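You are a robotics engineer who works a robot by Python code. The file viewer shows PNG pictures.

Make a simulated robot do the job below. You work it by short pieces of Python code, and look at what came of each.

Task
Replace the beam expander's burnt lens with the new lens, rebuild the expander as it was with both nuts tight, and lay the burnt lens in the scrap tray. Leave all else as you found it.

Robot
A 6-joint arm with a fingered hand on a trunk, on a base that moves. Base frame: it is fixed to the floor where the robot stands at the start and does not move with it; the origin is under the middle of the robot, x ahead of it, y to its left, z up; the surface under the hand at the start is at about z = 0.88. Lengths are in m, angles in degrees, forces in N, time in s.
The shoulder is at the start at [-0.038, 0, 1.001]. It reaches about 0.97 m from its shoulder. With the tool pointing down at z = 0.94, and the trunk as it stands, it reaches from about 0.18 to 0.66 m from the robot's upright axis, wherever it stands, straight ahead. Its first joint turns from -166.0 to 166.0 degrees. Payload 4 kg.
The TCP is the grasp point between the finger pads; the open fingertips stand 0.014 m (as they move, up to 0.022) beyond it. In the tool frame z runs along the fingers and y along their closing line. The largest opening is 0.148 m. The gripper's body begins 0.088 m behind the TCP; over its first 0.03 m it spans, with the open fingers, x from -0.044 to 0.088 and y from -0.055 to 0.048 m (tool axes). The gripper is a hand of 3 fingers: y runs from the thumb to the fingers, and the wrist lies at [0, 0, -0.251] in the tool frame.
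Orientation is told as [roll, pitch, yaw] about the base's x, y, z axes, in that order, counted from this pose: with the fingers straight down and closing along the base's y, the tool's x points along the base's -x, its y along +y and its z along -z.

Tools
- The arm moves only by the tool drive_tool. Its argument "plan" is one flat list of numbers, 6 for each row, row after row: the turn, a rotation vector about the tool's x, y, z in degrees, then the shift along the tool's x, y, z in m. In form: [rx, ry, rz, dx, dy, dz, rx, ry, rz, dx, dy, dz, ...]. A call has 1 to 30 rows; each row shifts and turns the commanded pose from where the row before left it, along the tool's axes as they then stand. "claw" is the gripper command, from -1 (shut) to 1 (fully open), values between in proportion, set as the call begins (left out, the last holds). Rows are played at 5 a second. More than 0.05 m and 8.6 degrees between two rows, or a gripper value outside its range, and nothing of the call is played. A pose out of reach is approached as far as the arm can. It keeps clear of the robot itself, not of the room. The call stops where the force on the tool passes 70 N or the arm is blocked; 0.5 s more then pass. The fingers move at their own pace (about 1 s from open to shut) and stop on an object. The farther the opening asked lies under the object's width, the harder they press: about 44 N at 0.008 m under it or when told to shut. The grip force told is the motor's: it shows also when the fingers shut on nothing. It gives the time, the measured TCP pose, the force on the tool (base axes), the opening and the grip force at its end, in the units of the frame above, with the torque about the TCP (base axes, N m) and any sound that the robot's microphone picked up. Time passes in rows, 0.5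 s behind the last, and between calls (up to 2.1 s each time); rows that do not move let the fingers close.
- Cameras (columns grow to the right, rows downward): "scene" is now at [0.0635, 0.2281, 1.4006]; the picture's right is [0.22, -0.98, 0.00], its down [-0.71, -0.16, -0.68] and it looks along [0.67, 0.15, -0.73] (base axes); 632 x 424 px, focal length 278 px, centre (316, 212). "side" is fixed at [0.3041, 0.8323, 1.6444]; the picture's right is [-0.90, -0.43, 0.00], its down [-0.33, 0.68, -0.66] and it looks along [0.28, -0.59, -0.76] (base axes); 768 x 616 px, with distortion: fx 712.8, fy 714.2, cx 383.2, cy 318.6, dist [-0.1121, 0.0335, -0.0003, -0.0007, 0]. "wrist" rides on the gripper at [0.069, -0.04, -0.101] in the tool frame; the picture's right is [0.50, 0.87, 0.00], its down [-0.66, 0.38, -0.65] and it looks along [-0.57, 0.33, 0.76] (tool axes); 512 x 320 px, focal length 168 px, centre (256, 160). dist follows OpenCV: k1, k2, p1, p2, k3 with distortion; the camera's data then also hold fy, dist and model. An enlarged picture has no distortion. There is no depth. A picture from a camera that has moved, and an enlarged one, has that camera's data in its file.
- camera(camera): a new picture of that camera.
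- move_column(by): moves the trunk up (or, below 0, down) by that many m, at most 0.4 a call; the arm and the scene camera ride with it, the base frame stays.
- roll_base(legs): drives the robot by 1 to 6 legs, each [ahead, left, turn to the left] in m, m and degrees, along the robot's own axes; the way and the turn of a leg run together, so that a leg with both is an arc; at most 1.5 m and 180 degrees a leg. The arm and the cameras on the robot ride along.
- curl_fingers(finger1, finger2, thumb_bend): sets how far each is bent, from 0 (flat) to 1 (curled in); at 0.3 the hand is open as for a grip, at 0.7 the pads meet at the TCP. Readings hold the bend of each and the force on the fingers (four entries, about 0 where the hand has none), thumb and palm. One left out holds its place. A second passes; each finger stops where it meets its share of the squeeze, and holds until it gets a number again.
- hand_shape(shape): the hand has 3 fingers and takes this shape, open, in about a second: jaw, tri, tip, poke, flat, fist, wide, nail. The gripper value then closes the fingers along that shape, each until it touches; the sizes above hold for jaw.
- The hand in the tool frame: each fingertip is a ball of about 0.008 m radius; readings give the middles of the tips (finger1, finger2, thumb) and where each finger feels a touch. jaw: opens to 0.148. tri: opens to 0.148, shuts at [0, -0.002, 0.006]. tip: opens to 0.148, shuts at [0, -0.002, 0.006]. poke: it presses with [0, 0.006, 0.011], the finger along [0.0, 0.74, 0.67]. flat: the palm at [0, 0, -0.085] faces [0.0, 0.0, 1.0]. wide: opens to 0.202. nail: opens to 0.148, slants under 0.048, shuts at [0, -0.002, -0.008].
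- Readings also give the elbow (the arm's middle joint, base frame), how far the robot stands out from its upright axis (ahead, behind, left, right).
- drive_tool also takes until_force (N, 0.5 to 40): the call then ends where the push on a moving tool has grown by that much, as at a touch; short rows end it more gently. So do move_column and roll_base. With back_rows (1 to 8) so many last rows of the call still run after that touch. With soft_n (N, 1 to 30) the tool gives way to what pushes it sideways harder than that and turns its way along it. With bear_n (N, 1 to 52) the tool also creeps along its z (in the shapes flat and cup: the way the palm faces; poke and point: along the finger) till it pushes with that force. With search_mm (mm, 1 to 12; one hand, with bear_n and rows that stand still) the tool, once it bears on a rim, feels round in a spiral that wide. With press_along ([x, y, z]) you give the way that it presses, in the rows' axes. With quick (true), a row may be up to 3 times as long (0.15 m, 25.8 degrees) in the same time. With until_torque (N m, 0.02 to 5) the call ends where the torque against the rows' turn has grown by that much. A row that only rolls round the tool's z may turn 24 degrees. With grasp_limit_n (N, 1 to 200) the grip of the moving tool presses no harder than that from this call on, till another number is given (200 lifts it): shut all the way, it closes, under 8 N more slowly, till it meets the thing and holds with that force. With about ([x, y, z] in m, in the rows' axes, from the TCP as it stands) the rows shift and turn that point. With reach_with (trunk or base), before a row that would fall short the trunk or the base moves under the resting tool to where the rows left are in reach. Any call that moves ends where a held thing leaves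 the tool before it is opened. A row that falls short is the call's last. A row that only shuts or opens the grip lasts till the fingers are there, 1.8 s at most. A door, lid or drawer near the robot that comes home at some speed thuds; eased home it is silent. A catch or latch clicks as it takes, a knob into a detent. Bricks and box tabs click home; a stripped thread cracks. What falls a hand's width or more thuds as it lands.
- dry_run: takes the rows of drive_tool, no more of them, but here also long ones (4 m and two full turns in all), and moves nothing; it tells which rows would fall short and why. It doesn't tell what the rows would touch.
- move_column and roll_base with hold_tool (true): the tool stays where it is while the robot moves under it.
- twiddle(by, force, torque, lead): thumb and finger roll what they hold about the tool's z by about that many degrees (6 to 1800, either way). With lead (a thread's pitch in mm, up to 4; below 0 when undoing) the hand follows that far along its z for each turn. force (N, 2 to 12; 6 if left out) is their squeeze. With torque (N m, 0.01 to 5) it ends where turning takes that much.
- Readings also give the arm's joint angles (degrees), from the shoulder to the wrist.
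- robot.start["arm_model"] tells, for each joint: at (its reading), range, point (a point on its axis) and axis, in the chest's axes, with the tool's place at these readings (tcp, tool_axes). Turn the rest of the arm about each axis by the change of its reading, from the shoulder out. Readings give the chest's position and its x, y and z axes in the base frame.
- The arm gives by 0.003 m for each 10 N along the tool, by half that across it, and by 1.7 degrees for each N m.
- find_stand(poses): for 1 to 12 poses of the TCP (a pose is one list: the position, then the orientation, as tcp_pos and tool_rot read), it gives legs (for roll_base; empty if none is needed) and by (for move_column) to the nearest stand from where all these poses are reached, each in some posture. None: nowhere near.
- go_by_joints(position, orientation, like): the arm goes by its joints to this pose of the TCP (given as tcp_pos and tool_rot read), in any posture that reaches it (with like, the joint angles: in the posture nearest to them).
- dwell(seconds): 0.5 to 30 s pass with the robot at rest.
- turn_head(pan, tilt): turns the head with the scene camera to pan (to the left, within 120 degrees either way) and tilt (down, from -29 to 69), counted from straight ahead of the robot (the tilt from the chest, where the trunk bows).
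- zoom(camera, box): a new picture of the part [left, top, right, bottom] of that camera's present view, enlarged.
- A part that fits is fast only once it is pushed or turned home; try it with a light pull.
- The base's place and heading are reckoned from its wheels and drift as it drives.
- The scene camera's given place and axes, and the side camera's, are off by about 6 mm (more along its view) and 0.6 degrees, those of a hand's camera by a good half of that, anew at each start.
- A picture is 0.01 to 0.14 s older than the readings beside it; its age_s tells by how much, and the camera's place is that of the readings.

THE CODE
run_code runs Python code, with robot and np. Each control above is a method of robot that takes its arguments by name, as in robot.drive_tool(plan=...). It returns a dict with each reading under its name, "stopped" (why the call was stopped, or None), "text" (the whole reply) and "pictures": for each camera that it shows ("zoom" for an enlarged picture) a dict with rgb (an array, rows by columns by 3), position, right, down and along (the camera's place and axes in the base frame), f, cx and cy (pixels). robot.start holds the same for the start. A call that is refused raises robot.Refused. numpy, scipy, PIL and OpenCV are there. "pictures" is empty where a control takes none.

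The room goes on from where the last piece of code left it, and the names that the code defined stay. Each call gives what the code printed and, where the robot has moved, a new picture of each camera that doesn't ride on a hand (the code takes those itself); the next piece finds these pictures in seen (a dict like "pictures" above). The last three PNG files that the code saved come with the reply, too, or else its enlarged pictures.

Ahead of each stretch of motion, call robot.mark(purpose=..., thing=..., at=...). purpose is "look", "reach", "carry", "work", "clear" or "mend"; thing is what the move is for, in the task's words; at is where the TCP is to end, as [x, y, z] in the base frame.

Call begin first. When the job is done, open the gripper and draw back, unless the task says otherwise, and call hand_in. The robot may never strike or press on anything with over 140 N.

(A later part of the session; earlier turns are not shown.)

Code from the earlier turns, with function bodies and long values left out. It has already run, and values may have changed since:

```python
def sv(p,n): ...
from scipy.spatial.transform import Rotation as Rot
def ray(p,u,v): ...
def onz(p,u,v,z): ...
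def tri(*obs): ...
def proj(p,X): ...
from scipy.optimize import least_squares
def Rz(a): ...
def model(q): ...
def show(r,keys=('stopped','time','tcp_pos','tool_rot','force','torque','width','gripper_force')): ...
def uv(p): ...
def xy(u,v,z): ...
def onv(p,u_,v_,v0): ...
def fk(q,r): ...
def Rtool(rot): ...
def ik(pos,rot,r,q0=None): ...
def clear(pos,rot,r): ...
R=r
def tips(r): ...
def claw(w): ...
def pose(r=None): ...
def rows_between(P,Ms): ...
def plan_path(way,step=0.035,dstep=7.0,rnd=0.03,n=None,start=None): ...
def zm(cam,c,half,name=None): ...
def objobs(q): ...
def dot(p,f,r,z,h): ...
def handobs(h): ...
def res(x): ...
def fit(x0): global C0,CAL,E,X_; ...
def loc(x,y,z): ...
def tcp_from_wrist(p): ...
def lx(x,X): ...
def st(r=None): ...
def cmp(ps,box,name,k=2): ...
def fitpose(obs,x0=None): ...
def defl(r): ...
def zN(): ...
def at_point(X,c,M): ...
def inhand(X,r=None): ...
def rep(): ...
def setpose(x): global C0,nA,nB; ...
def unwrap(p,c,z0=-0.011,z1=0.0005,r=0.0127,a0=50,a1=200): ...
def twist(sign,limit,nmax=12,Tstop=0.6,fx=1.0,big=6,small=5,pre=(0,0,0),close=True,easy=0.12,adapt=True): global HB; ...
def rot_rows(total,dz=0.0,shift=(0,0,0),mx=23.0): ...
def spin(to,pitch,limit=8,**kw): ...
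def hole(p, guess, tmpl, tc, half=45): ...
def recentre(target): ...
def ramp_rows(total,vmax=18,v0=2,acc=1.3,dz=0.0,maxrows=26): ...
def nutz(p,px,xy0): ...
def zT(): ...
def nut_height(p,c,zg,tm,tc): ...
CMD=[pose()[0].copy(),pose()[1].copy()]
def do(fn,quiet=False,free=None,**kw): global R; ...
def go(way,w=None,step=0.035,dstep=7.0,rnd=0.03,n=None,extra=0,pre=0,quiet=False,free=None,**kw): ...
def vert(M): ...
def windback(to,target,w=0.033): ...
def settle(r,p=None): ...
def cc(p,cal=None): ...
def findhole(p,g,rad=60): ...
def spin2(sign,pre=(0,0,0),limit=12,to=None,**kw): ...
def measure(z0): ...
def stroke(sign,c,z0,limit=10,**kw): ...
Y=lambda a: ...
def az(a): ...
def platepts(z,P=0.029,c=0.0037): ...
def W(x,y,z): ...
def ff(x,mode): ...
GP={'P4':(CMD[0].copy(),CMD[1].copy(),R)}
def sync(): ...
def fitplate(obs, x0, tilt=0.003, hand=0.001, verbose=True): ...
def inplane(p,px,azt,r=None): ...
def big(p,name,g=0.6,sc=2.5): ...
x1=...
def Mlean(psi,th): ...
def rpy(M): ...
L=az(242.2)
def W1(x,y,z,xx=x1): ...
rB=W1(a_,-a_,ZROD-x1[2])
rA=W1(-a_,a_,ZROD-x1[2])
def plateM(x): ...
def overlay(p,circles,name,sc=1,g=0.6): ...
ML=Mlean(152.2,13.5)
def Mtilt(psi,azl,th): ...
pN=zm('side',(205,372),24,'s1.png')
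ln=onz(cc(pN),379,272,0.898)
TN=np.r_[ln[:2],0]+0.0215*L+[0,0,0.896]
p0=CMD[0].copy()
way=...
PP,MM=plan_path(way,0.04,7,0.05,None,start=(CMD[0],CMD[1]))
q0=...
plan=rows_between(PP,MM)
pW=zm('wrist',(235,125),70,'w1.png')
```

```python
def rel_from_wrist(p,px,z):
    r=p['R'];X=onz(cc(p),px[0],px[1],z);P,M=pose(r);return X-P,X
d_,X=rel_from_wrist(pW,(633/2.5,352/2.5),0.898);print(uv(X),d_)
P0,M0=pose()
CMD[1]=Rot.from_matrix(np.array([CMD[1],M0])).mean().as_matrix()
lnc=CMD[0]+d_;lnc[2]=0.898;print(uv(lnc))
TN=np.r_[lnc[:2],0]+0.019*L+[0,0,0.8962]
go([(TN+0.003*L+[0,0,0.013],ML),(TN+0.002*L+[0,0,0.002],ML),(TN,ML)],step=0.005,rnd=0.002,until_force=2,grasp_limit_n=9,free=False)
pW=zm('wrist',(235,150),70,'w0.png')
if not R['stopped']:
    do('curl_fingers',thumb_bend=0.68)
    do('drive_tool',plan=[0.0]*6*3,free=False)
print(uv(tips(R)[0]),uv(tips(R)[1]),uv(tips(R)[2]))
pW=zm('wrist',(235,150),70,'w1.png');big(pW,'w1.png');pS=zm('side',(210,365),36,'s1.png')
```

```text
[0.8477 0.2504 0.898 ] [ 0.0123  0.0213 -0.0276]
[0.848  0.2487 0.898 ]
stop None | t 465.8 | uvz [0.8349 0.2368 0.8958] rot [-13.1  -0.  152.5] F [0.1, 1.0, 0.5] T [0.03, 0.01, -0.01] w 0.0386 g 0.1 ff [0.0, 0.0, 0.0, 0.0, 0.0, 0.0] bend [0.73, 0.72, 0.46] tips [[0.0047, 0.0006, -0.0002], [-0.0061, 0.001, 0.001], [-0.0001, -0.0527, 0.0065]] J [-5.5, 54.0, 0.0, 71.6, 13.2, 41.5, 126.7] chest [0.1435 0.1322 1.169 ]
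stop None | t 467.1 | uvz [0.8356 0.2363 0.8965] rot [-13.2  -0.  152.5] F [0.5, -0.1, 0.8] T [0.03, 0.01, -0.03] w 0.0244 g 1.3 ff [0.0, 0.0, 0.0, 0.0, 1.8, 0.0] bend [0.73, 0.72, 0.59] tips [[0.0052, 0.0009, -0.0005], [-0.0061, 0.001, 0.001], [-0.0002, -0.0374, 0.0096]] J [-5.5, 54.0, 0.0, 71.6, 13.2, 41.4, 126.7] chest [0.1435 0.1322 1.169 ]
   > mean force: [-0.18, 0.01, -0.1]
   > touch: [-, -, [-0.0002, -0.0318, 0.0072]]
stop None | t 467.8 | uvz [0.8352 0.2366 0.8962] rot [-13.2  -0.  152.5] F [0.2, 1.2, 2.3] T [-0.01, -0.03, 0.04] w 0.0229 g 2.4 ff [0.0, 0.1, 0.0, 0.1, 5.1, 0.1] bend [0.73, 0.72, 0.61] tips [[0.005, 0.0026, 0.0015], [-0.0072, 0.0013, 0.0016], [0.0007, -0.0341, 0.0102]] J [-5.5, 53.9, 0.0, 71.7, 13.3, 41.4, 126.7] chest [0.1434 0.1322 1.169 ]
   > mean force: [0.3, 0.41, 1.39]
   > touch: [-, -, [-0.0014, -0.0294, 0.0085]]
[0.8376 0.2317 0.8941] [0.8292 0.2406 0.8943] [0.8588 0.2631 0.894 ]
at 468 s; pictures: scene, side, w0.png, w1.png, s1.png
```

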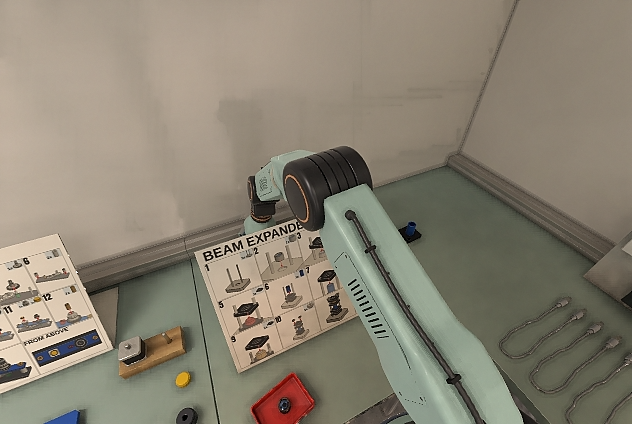

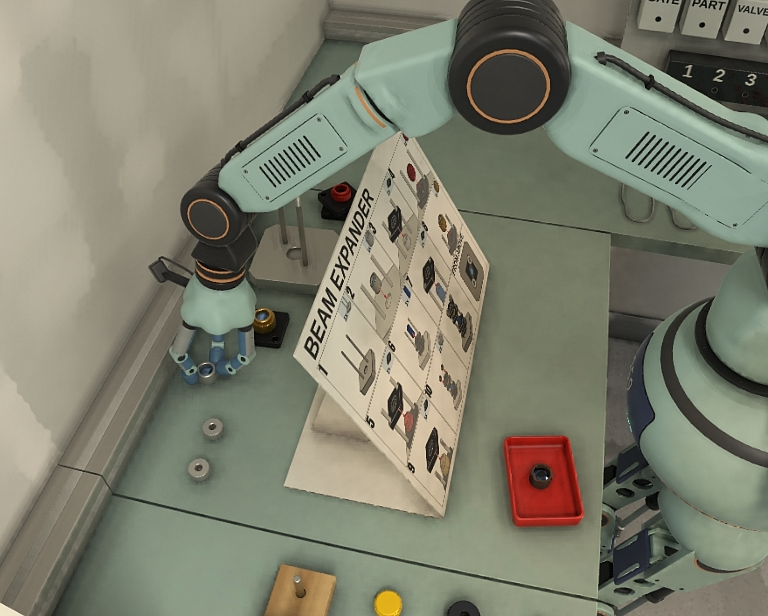

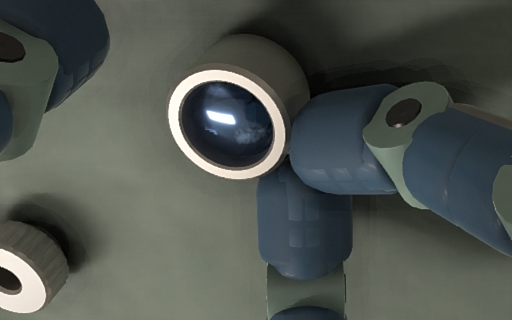

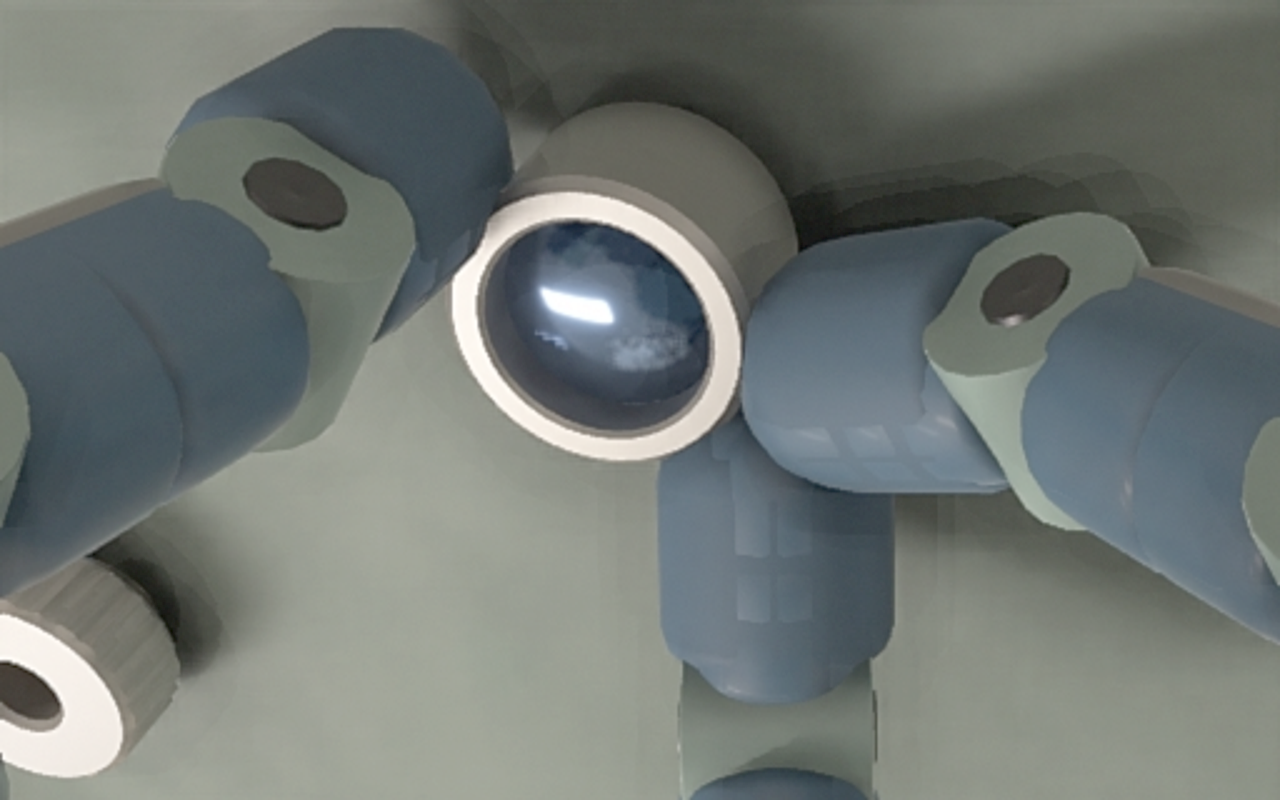

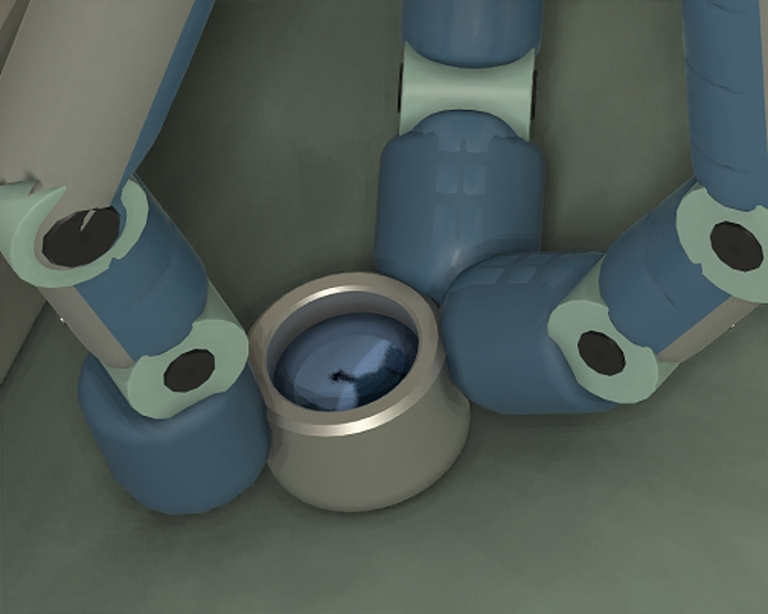

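```python
GP['Ln']=(CMD[0].copy(),CMD[1].copy(),R,pW)
ML2=Mlean(152.2,14.3)
seat=np.r_[x1[:2],0]
TS=seat+0.0165*L+[0,0.0008,0.9165]
robot.mark(purpose='carry',thing='new lens',at=list(TS))
sync();p0=CMD[0].copy()
way=[(p0+[0,0,0.07],ML),(xy(0.805,0.12,1.075),ML2),(TS+0.002*L+[0,0,0.16],ML2),(TS+0.002*L+[0,0,0.04],ML2)]
go(way,step=0.026,rnd=0.035,extra=1,free=False)
print(uv(CMD[0]),rpy(CMD[1]),'rods in hand',inhand(rA),inhand(rB))
pW=zm('wrist',(235,130),80,'w1.png');big(pW,'w1.png');pS=zm('side',(293,238),36,'s1.png')
```

```text
stop None | t 472.9 | uvz [0.7824 0.006  0.9563] rot [-14.7   0.2 152. ] F [-0.8, 0.0, 0.4] T [-0.04, -0.03, -0.01] w 0.0229 g 2.3 ff [0.1, 0.0, 0.0, 0.0, 4.2, 0.0] bend [0.72, 0.72, 0.61] tips [[0.0053, 0.002, 0.0007], [-0.0069, 0.0028, 0.0009], [-0.0001, -0.0329, 0.0097]] J [17.2, 43.8, 0.0, 81.9, 20.5, 46.0, 100.2] chest [0.1436 0.1322 1.169 ]
   > touch: [-, -, [-0.0008, -0.028, 0.0083]]
[0.7835 0.0054 0.9565] [-14.3   0.  152.2] rods in hand [-0.0276 -0.0376 -0.0723] [ 0.0312 -0.0377 -0.0721]
at 473 s; pictures: scene, side, w1.png, s1.png
```

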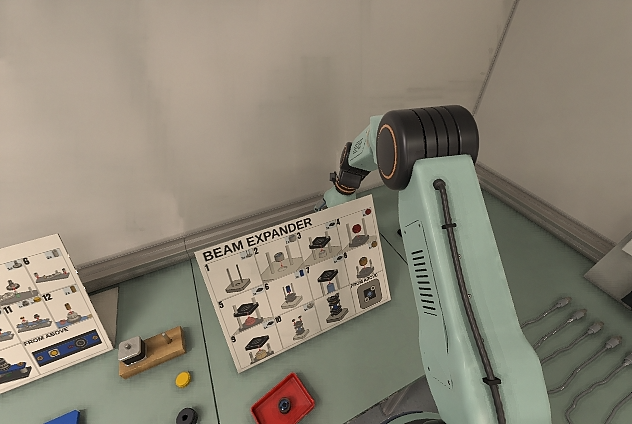

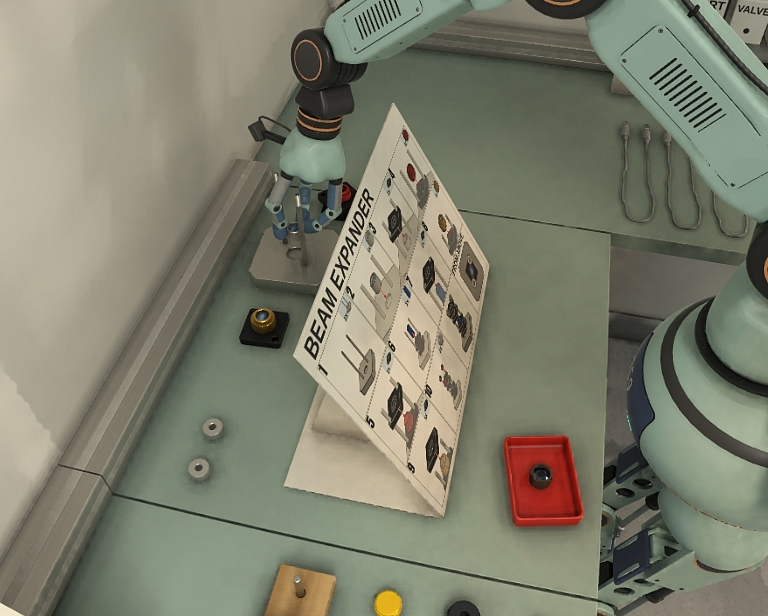

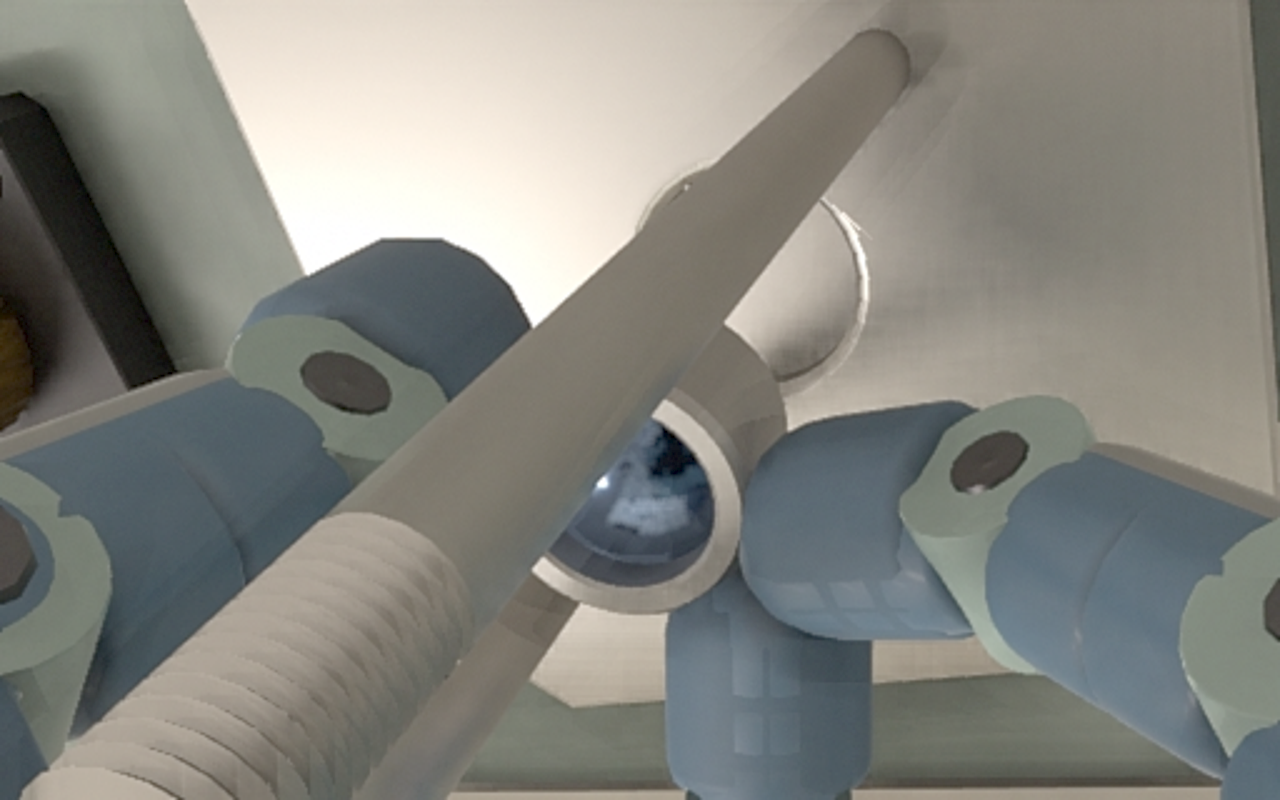

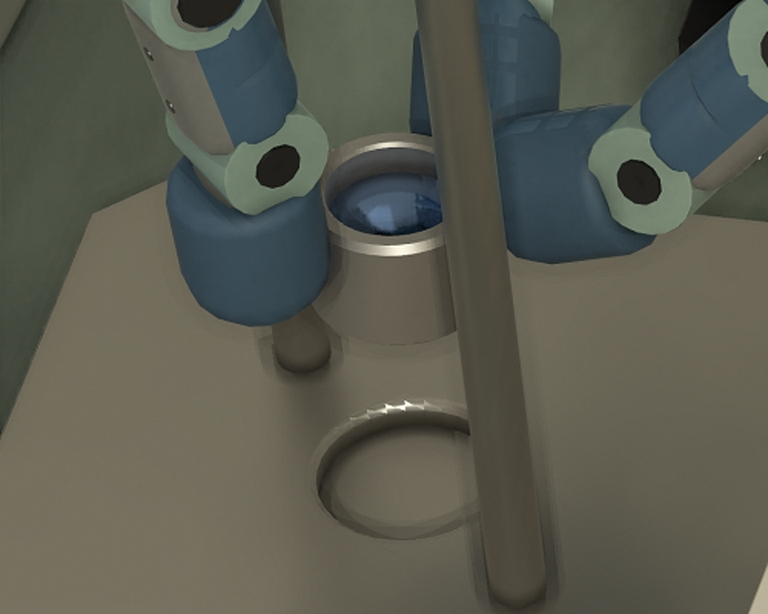

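```python
def circres(p,sc,pts,c,r,n=(0,0,1)):
    n=np.array(n,float);n/=np.linalg.norm(n);q=cc(p);out=[]
    for u_ in pts:
        o,d=ray(q,(u_[0]+0.5)/sc,(u_[1]+0.5)/sc);X=o+d*((c-o)@n)/(d@n);out.append(np.linalg.norm(X-c)-r)
    return np.array(out)*1000
wi=[(652,418),(690,447),(712,485),(714,520),(700,555),(672,578),(640,586),(600,580),(570,568),(547,553)]
wo=[(668,398),(705,428),(735,475),(742,515),(728,565),(690,600),(640,613),(590,603),(532,572)]
wr=[(637,232),(660,192),(700,165),(830,200),(858,240),(871,290),(860,340),(830,378),(790,397)]
si=[(327,195),(395,148),(385,236),(345,222),(352,160),(430,150),(440,226)]
sr=[(314,478),(410,400),(400,539),(335,520),(340,425),(460,404),(470,520)]
def ff(x):
    c=x[:3];off=np.r_[x[3:6]];rs=np.r_[x[6:8],0.9040]
    return np.r_[circres(pW,2.5,wi,c-off,x[8]),circres(pW,2.5,wo,c-off,x[9]),circres(pW,2.5,wr,rs-off,x[10]),circres(pS,1,si,c,x[8]),circres(pS,1,sr,rs,x[10]),off/0.001*0.15,(x[9]-0.0118)/0.0003*0.15]
s=least_squares(ff,np.r_[seat[:2],0.958,0,0,0,seat[:2],0.0094,0.0118,0.0141])
print('lens',uv(s.x[:3]),'seat',uv(np.r_[s.x[6:8],0]),'off',s.x[3:6],'r',s.x[8:],s.fun.round(2))
cLn=inhand(s.x[:3]-s.x[3:6]);print(cLn)
overlay(pS,[(s.x[:3],s.x[8],'yellow'),(s.x[:3]-[0,0,0.0008],0.0127,'yellow'),(s.x[:3]-[0,0,0.017],0.0127,'cyan'),(np.r_[s.x[6:8],0.904],s.x[10],'red')],'s1.png',1.5,0.7)
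overlay(pW,[(s.x[:3]-s.x[3:6],s.x[8],'yellow'),(s.x[:3]-s.x[3:6]-[0,0,0.017],0.0127,'cyan'),(np.r_[s.x[6:8],0.904]-s.x[3:6],s.x[10],'red')],'w1.png',2.5,0.7)
```

```text
lens [0.7922 0.0169 0.9559] seat [0.7947 0.0176 0.    ] off [-0.0009 -0.0008 -0.0036] r [0.0092 0.0118 0.0145] [-0.11  0.16  0.3   0.11 -0.06 -0.17 -0.24 -0.36 -0.12  0.21 -0.24 -0.13  0.05  0.03 -0.06 -0.09  0.05 -0.06  0.44  0.2   0.18  0.14 -0.15 -0.02
  0.26  0.25  0.27  0.21  0.21 -0.18 -0.17 -0.3   0.08  0.22  0.43 -0.28 -0.32 -0.04  0.27 -0.07 -0.2  -0.7  -0.13 -0.12 -0.54 -0.01]
[ 0.0007 -0.016   0.0009]
at 473 s; pictures: s1.png, w1.png
```

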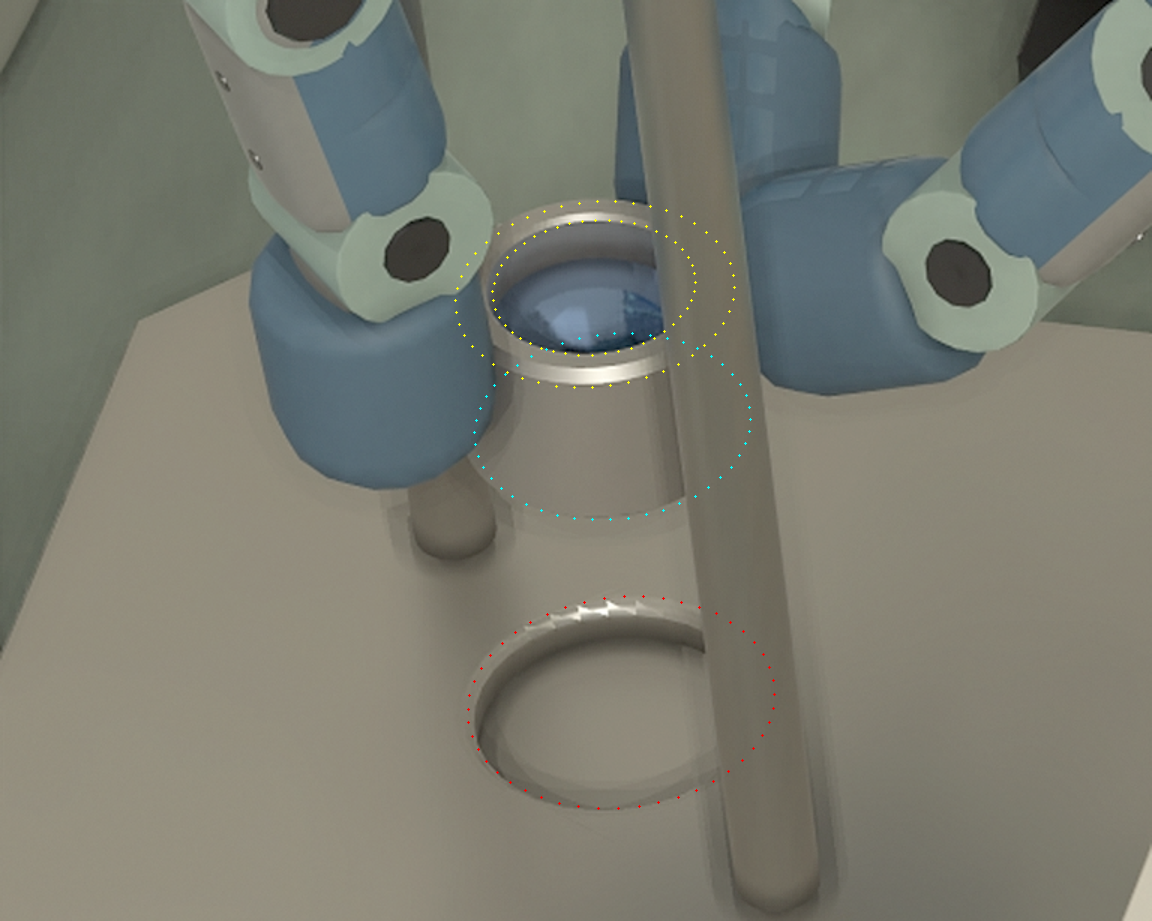

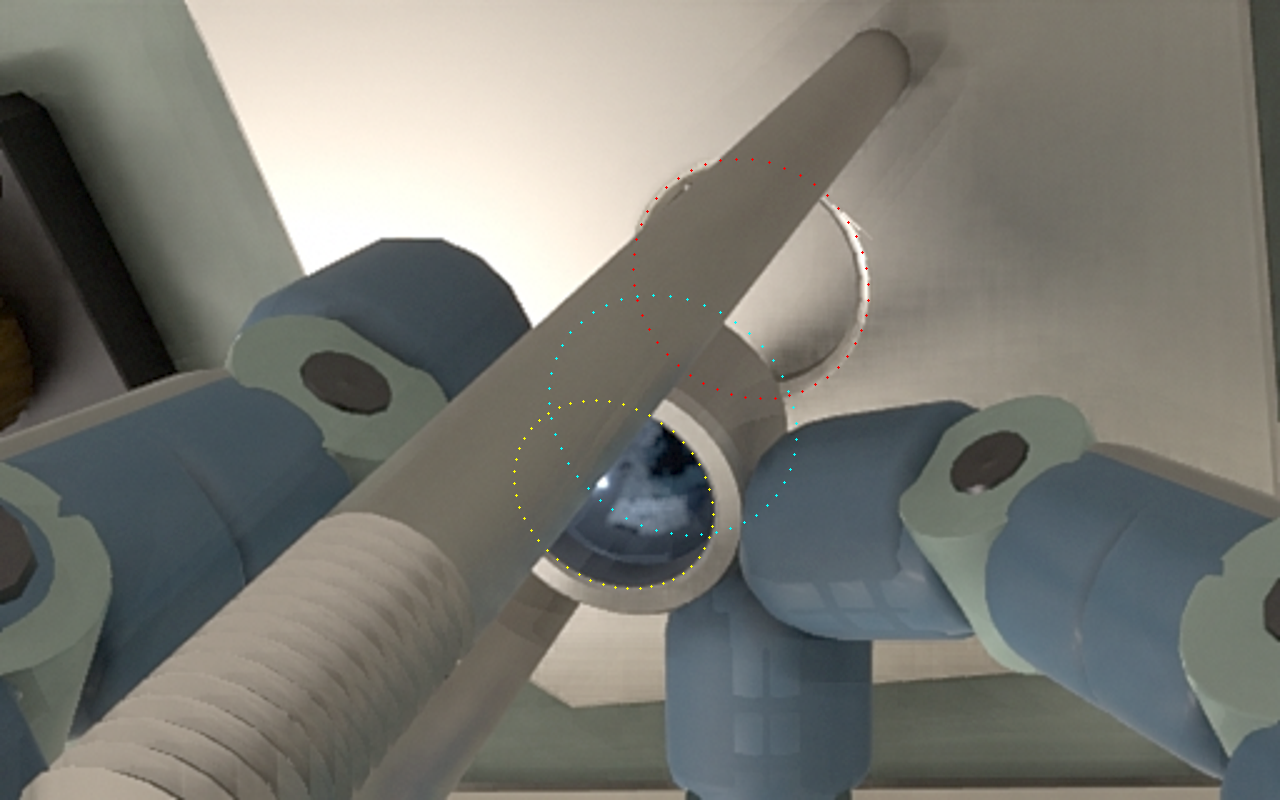

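```python
eu=az(13);ev=az(103)
go([(CMD[0]+0.0019*eu+[0,0,-0.015],CMD[1]),(CMD[0]+0.0019*eu+[0,0,-0.0315],CMD[1])],step=0.005,rnd=0.003,until_force=2,extra=1,free=False)
print(uv(CMD[0]),'rods in hand',inhand(rA),inhand(rB))
pW=zm('wrist',(238,142),56,'w1.png');big(pW,'w1.png',0.7);pS=zm('side',(294,248),24,'s1.png');big(pS,'s1.png',0.7,1.5)
```

```text
stop None | t 475.1 | uvz [0.7836 0.0057 0.9244] rot [-14.7   0.1 152. ] F [-0.4, -0.7, -0.5] T [-0.02, 0.03, 0.0] w 0.0229 g 2.3 ff [0.0, 0.0, 0.1, 0.0, 4.3, 0.0] bend [0.72, 0.72, 0.61] tips [[0.0053, 0.002, 0.0007], [-0.0069, 0.0028, 0.0009], [-0.0001, -0.0329, 0.0097]] J [17.1, 46.9, 0.0, 81.8, 21.6, 43.1, 98.7] chest [0.1435 0.1322 1.169 ]
   > touch: [-, -, [-0.0014, -0.028, 0.0084]]
[0.7854 0.0054 0.925 ] rods in hand [-0.0288 -0.045  -0.1033] [ 0.0301 -0.0451 -0.1032]
at 475 s; pictures: scene, side, w1.png, s1.png
```

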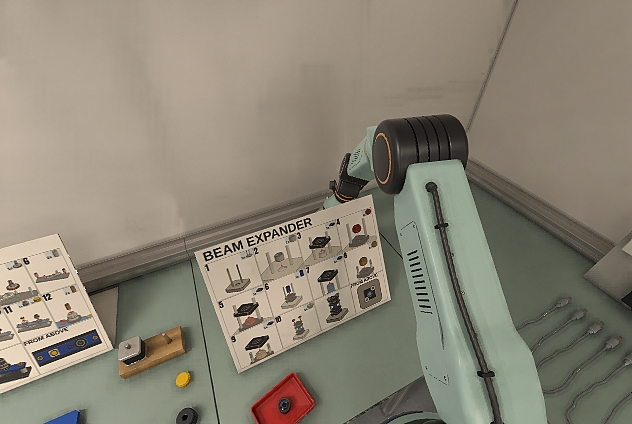

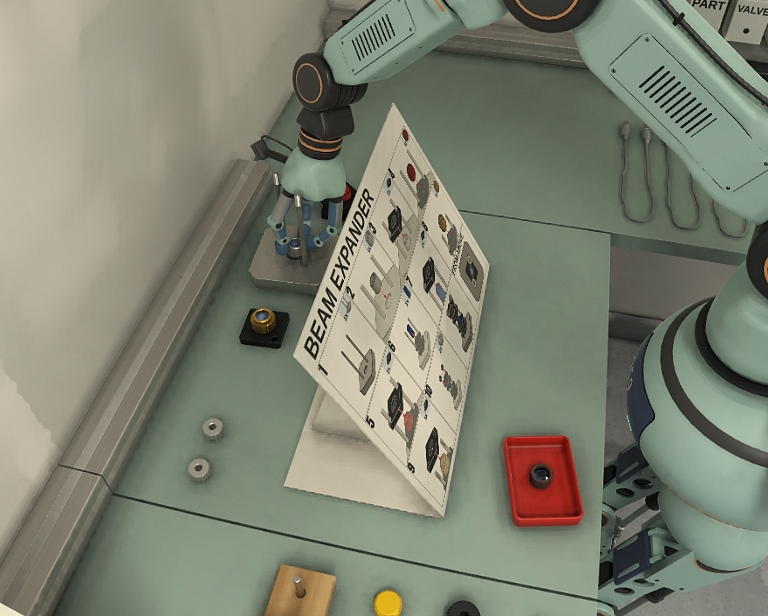

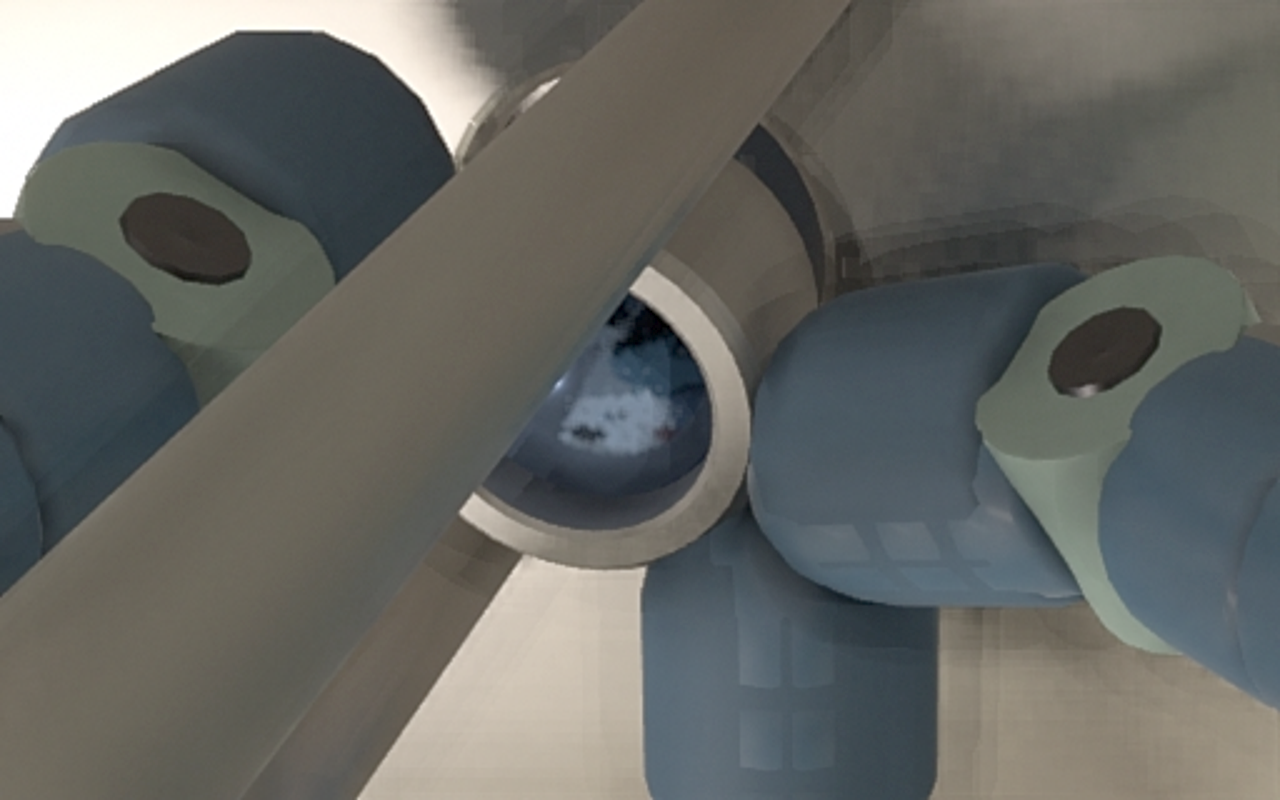

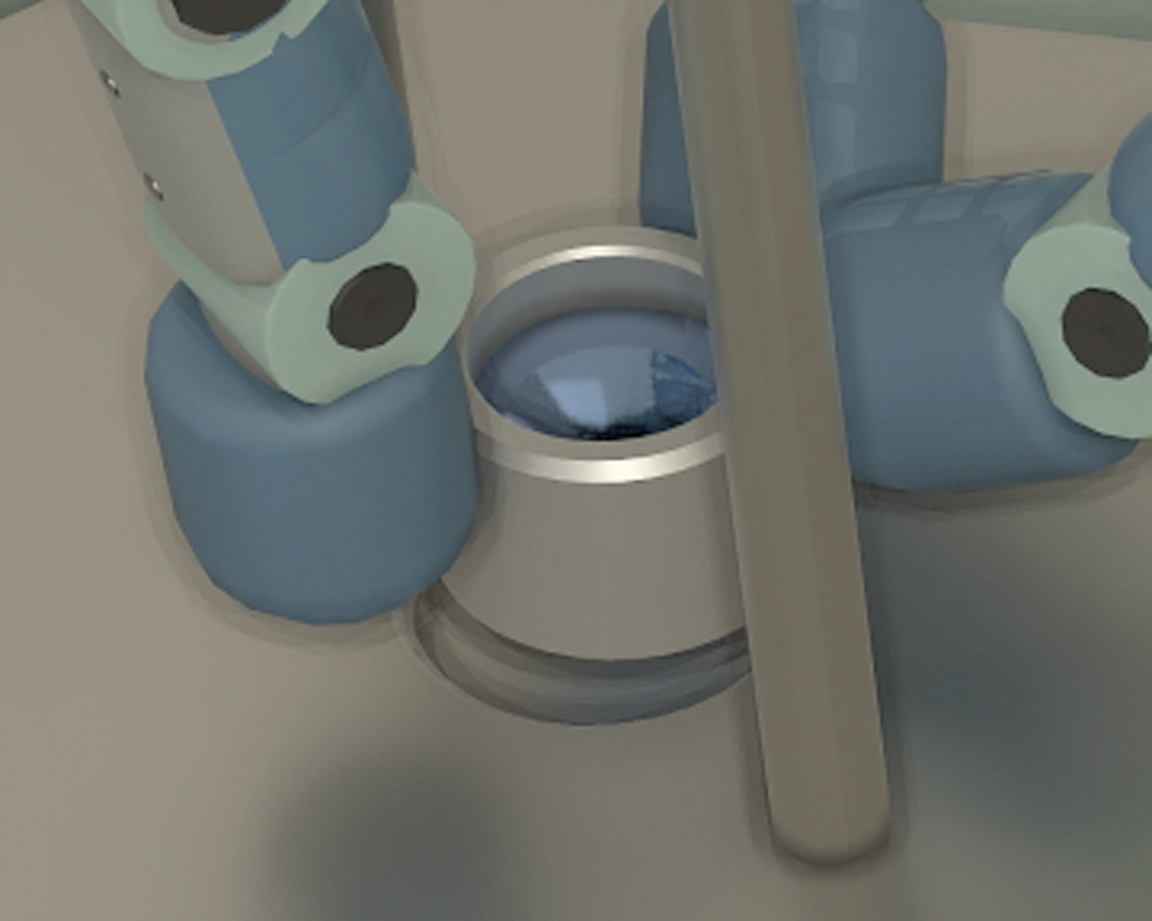

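```python
sb=[(441,583),(470,617),(520,645),(610,659),(680,652),(745,628)]
sr=[(414,625),(440,672),(500,709),(590,724),(680,709),(750,672)]
wb=[(735,158),(775,197),(803,245),(817,300)]
wr=[(770,113),(815,170),(836,245),(455,160),(480,110),(525,77),(570,62)]
def ff(x):
    c=x[:3];off=np.r_[x[3:6]];rs=np.r_[x[6:8],0.9040]
    return np.r_[circres(pW,2.5,wb,c-off,0.0127),circres(pW,2.5,wr,rs-off,x[8]),circres(pS,1.5,sb,c,0.0127),circres(pS,1.5,sr,rs,x[8]),off/0.001*0.1,(x[8]-0.0143)/0.0003*0.1]
s=least_squares(ff,np.r_[seat[:2],0.908,0,0,0,seat[:2],0.0143])
print('lens foot',uv(s.x[:3]),'seat',uv(np.r_[s.x[6:8],0]),'off',s.x[3:6],'r',s.x[8:],s.fun.round(2))
dd=np.r_[s.x[6:8]-s.x[:2],0];print(dd@eu,dd@ev)
```

```text
lens foot [0.7937 0.0174 0.9081] seat [0.795  0.0179 0.    ] off [-0.0015 -0.0004 -0.0043] r [0.0141] [-0.1  -0.01  0.03  0.11  0.17  0.21 -0.1   0.22  0.28 -0.09 -0.34  0.29  0.1  -0.08 -0.28 -0.02  0.32 -0.41  0.01  0.16  0.14 -0.02 -0.26 -0.15
 -0.04 -0.43 -0.06]
0.0012949097213308114 0.0005176078611069622
at 475 s; pictures: none, as the robot has not moved
```

```python
z0=R['tcp_pos'][2]
go([(CMD[0]+dd+[0,0,-0.001],CMD[1]),(CMD[0]+dd+[0,0,-0.009],CMD[1])],step=0.0012,rnd=0.0003,until_force=1.8,free=False)
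print('sank',z0-R['tcp_pos'][2],uv(tips(R)[0]),uv(tips(R)[1]),uv(tips(R)[2]))
pW=zm('wrist',(238,142),56,'w1.png');big(pW,'w1.png',0.7);pS=zm('side',(294,248),24,'s1.png');big(pS,'s1.png',0.7,1.5)
```

```text
stop stopped in row 10: the force on the tool changed by as much as was asked; the commanded pose now lies on the row's line, as far along as the tool got | t 477.6 | uvz [0.7858 0.0063 0.9186] rot [-14.7   0.2 152. ] F [-0.5, 0.2, 0.9] T [0.0, 0.0, 0.01] w 0.0228 g 2.2 ff [0.0, 0.0, 0.0, 0.0, 4.1, 0.1] bend [0.72, 0.72, 0.61] tips [[0.0053, 0.002, 0.0007], [-0.0065, 0.0041, 0.0007], [-0.0001, -0.0329, 0.0097]] J [17.0, 47.7, 0.0, 81.3, 21.7, 42.8, 98.7] chest [0.1435 0.1322 1.169 ]
   > touch: [-, -, [-0.0007, -0.0283, 0.0081]]
   > stopped in row 10: the force on the tool changed by as much as was asked; the commanded pose now lies on the row's line, as far along as the tool got
sank 0.005796853830688953 [0.7887 0.0014 0.9174] [0.7784 0.0077 0.9169] [0.8082 0.0322 0.9176]
at 478 s; pictures: scene, side, w1.png, s1.png
```

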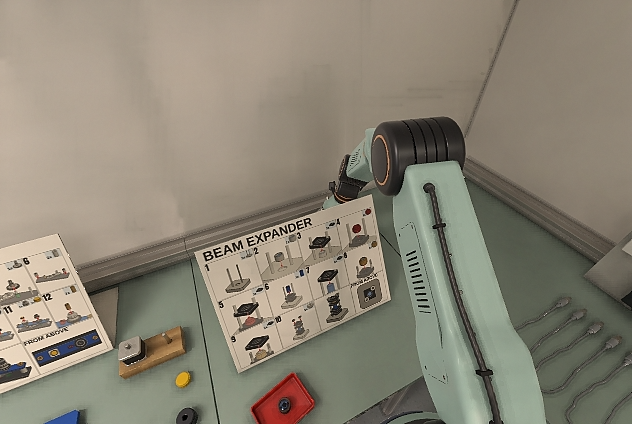

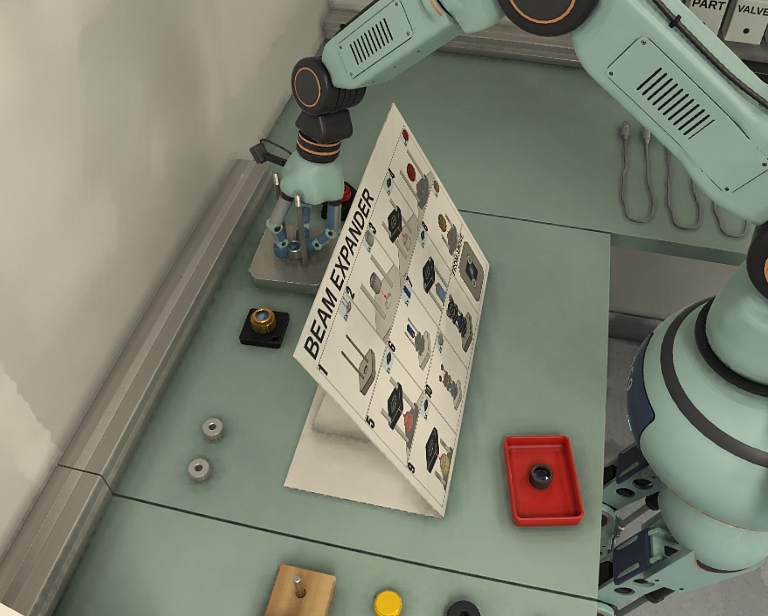

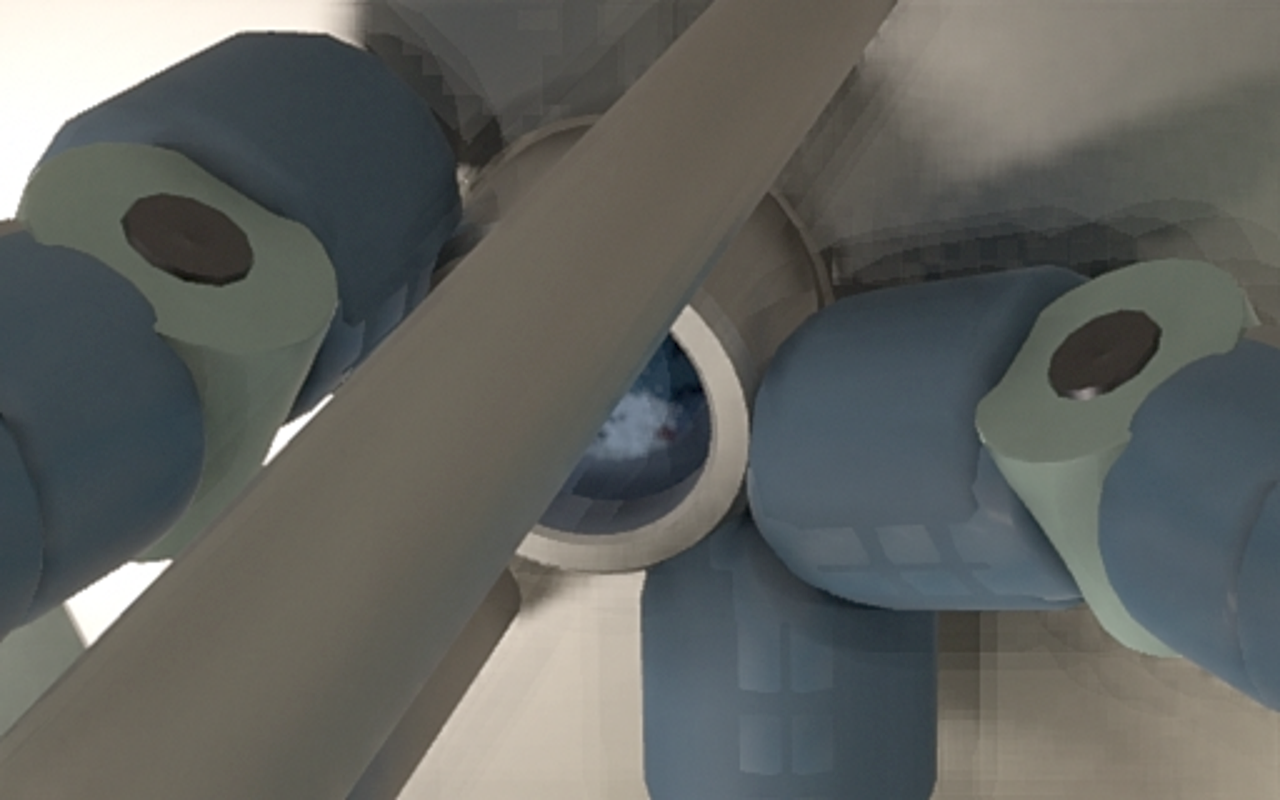

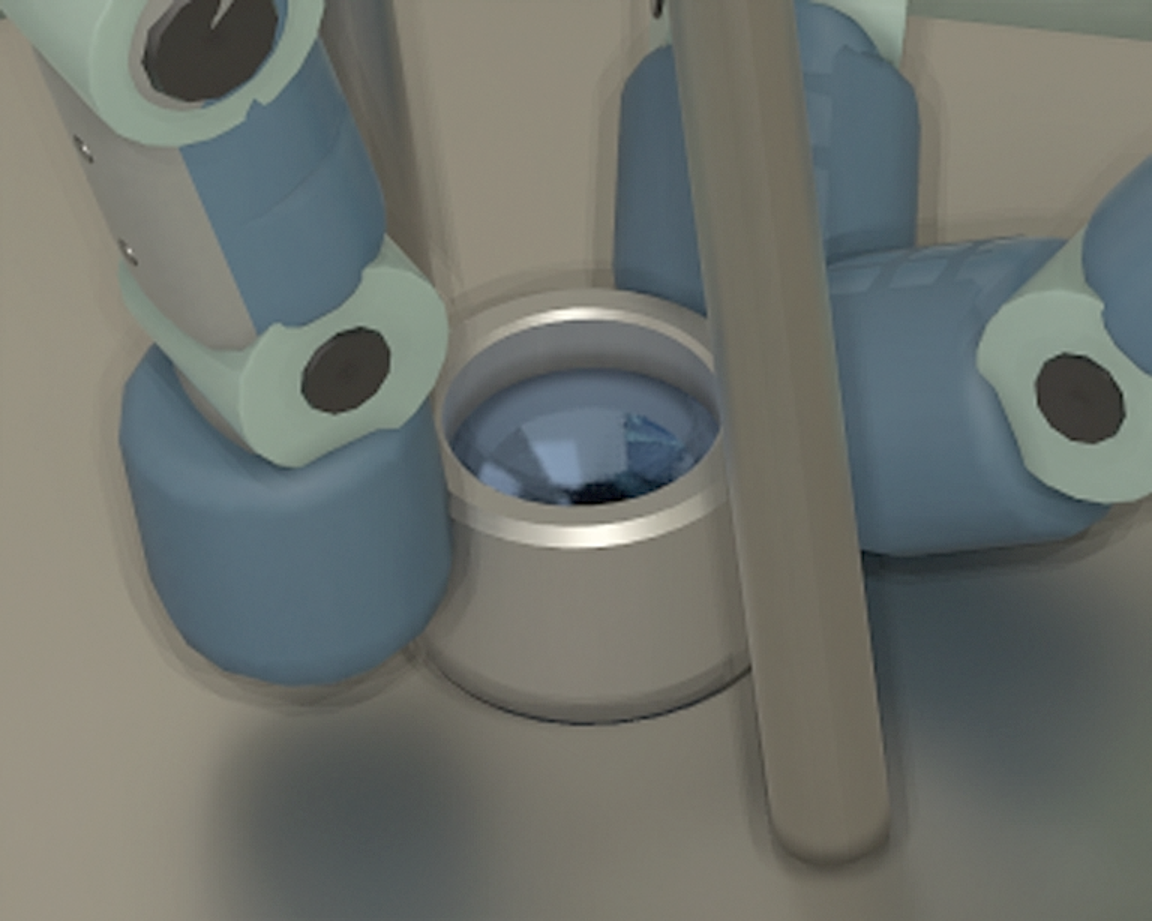

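```python
robot.mark(purpose='clear',thing='new lens',at=list(CMD[0]+0.006*L+[0,0,0.06]))
do('curl_fingers',thumb_bend=0.3)
go([(CMD[0]+0.004*L+[0,0,0.002],CMD[1]),(CMD[0]+0.006*L+[0,0,0.02],CMD[1]),(CMD[0]+0.008*L+[0,0,0.065],CMD[1])],step=0.014,rnd=0.003,grasp_limit_n=19,free=False)
do('curl_fingers',finger1=0.605,finger2=0.605)
pR2=zm('side',(292,250),30,'s2.png')
overlay(pR2,[(np.r_[x1[:2],0.918],0.0127,'yellow'),(np.r_[x1[:2],0.9038],0.0143,'red')],'s1.png',1.5,0.7)
pW=zm('wrist',(238,110),56,'w1.png');big(pW,'w1.png',0.8)
```

```text
stop None | t 479.5 | uvz [0.7857 0.0062 0.9187] rot [-14.7   0.2 152. ] F [-0.2, -0.3, 0.3] T [0.0, -0.03, -0.02] w 0.0531 g 0.1 ff [0.0, 0.0, 0.0, 0.0, 0.0, 0.0] bend [0.73, 0.72, 0.49] tips [[0.005, 0.0009, 0.0], [-0.0077, 0.0018, 0.0014], [-0.0007, -0.0658, 0.0092]] J [17.0, 47.7, 0.0, 81.3, 21.7, 42.8, 98.7] chest [0.1434 0.1321 1.169 ]
   > mean force: [-0.65, -0.45, 0.2]
stop None | t 481.5 | uvz [ 0.7813 -0.0001  0.9834] rot [-14.8   0.1 152. ] F [0.2, 0.4, 0.5] T [-0.04, -0.02, 0.03] w 0.0706 g 0.0 ff [0.0, 0.0, 0.0, 0.0, 0.1, 0.0] bend [0.73, 0.73, 0.31] tips [[0.0049, -0.0014, -0.0003], [-0.0062, -0.0013, 0.0], [0.0002, -0.0869, 0.0041]] J [17.8, 41.5, 0.0, 81.2, 19.7, 48.9, 100.9] chest [0.1435 0.1322 1.169 ]
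stop None | t 482.6 | uvz [ 0.7814 -0.0001  0.9834] rot [-14.8   0.1 152. ] F [-0.3, -0.9, 0.0] T [0.02, 0.0, -0.02] w 0.0869 g 0.1 ff [0.1, 0.0, 0.0, 0.0, 0.0, 0.0] bend [0.61, 0.6, 0.31] tips [[0.0221, 0.0132, 0.0056], [-0.0231, 0.0122, 0.0062], [0.0002, -0.0869, 0.0041]] J [17.8, 41.5, 0.0, 81.2, 19.7, 48.9, 100.9] chest [0.1435 0.1322 1.169 ]
   > mean force: [0.08, -0.08, 0.11]
at 483 s; pictures: scene, side, s2.png, s1.png, w1.png
```

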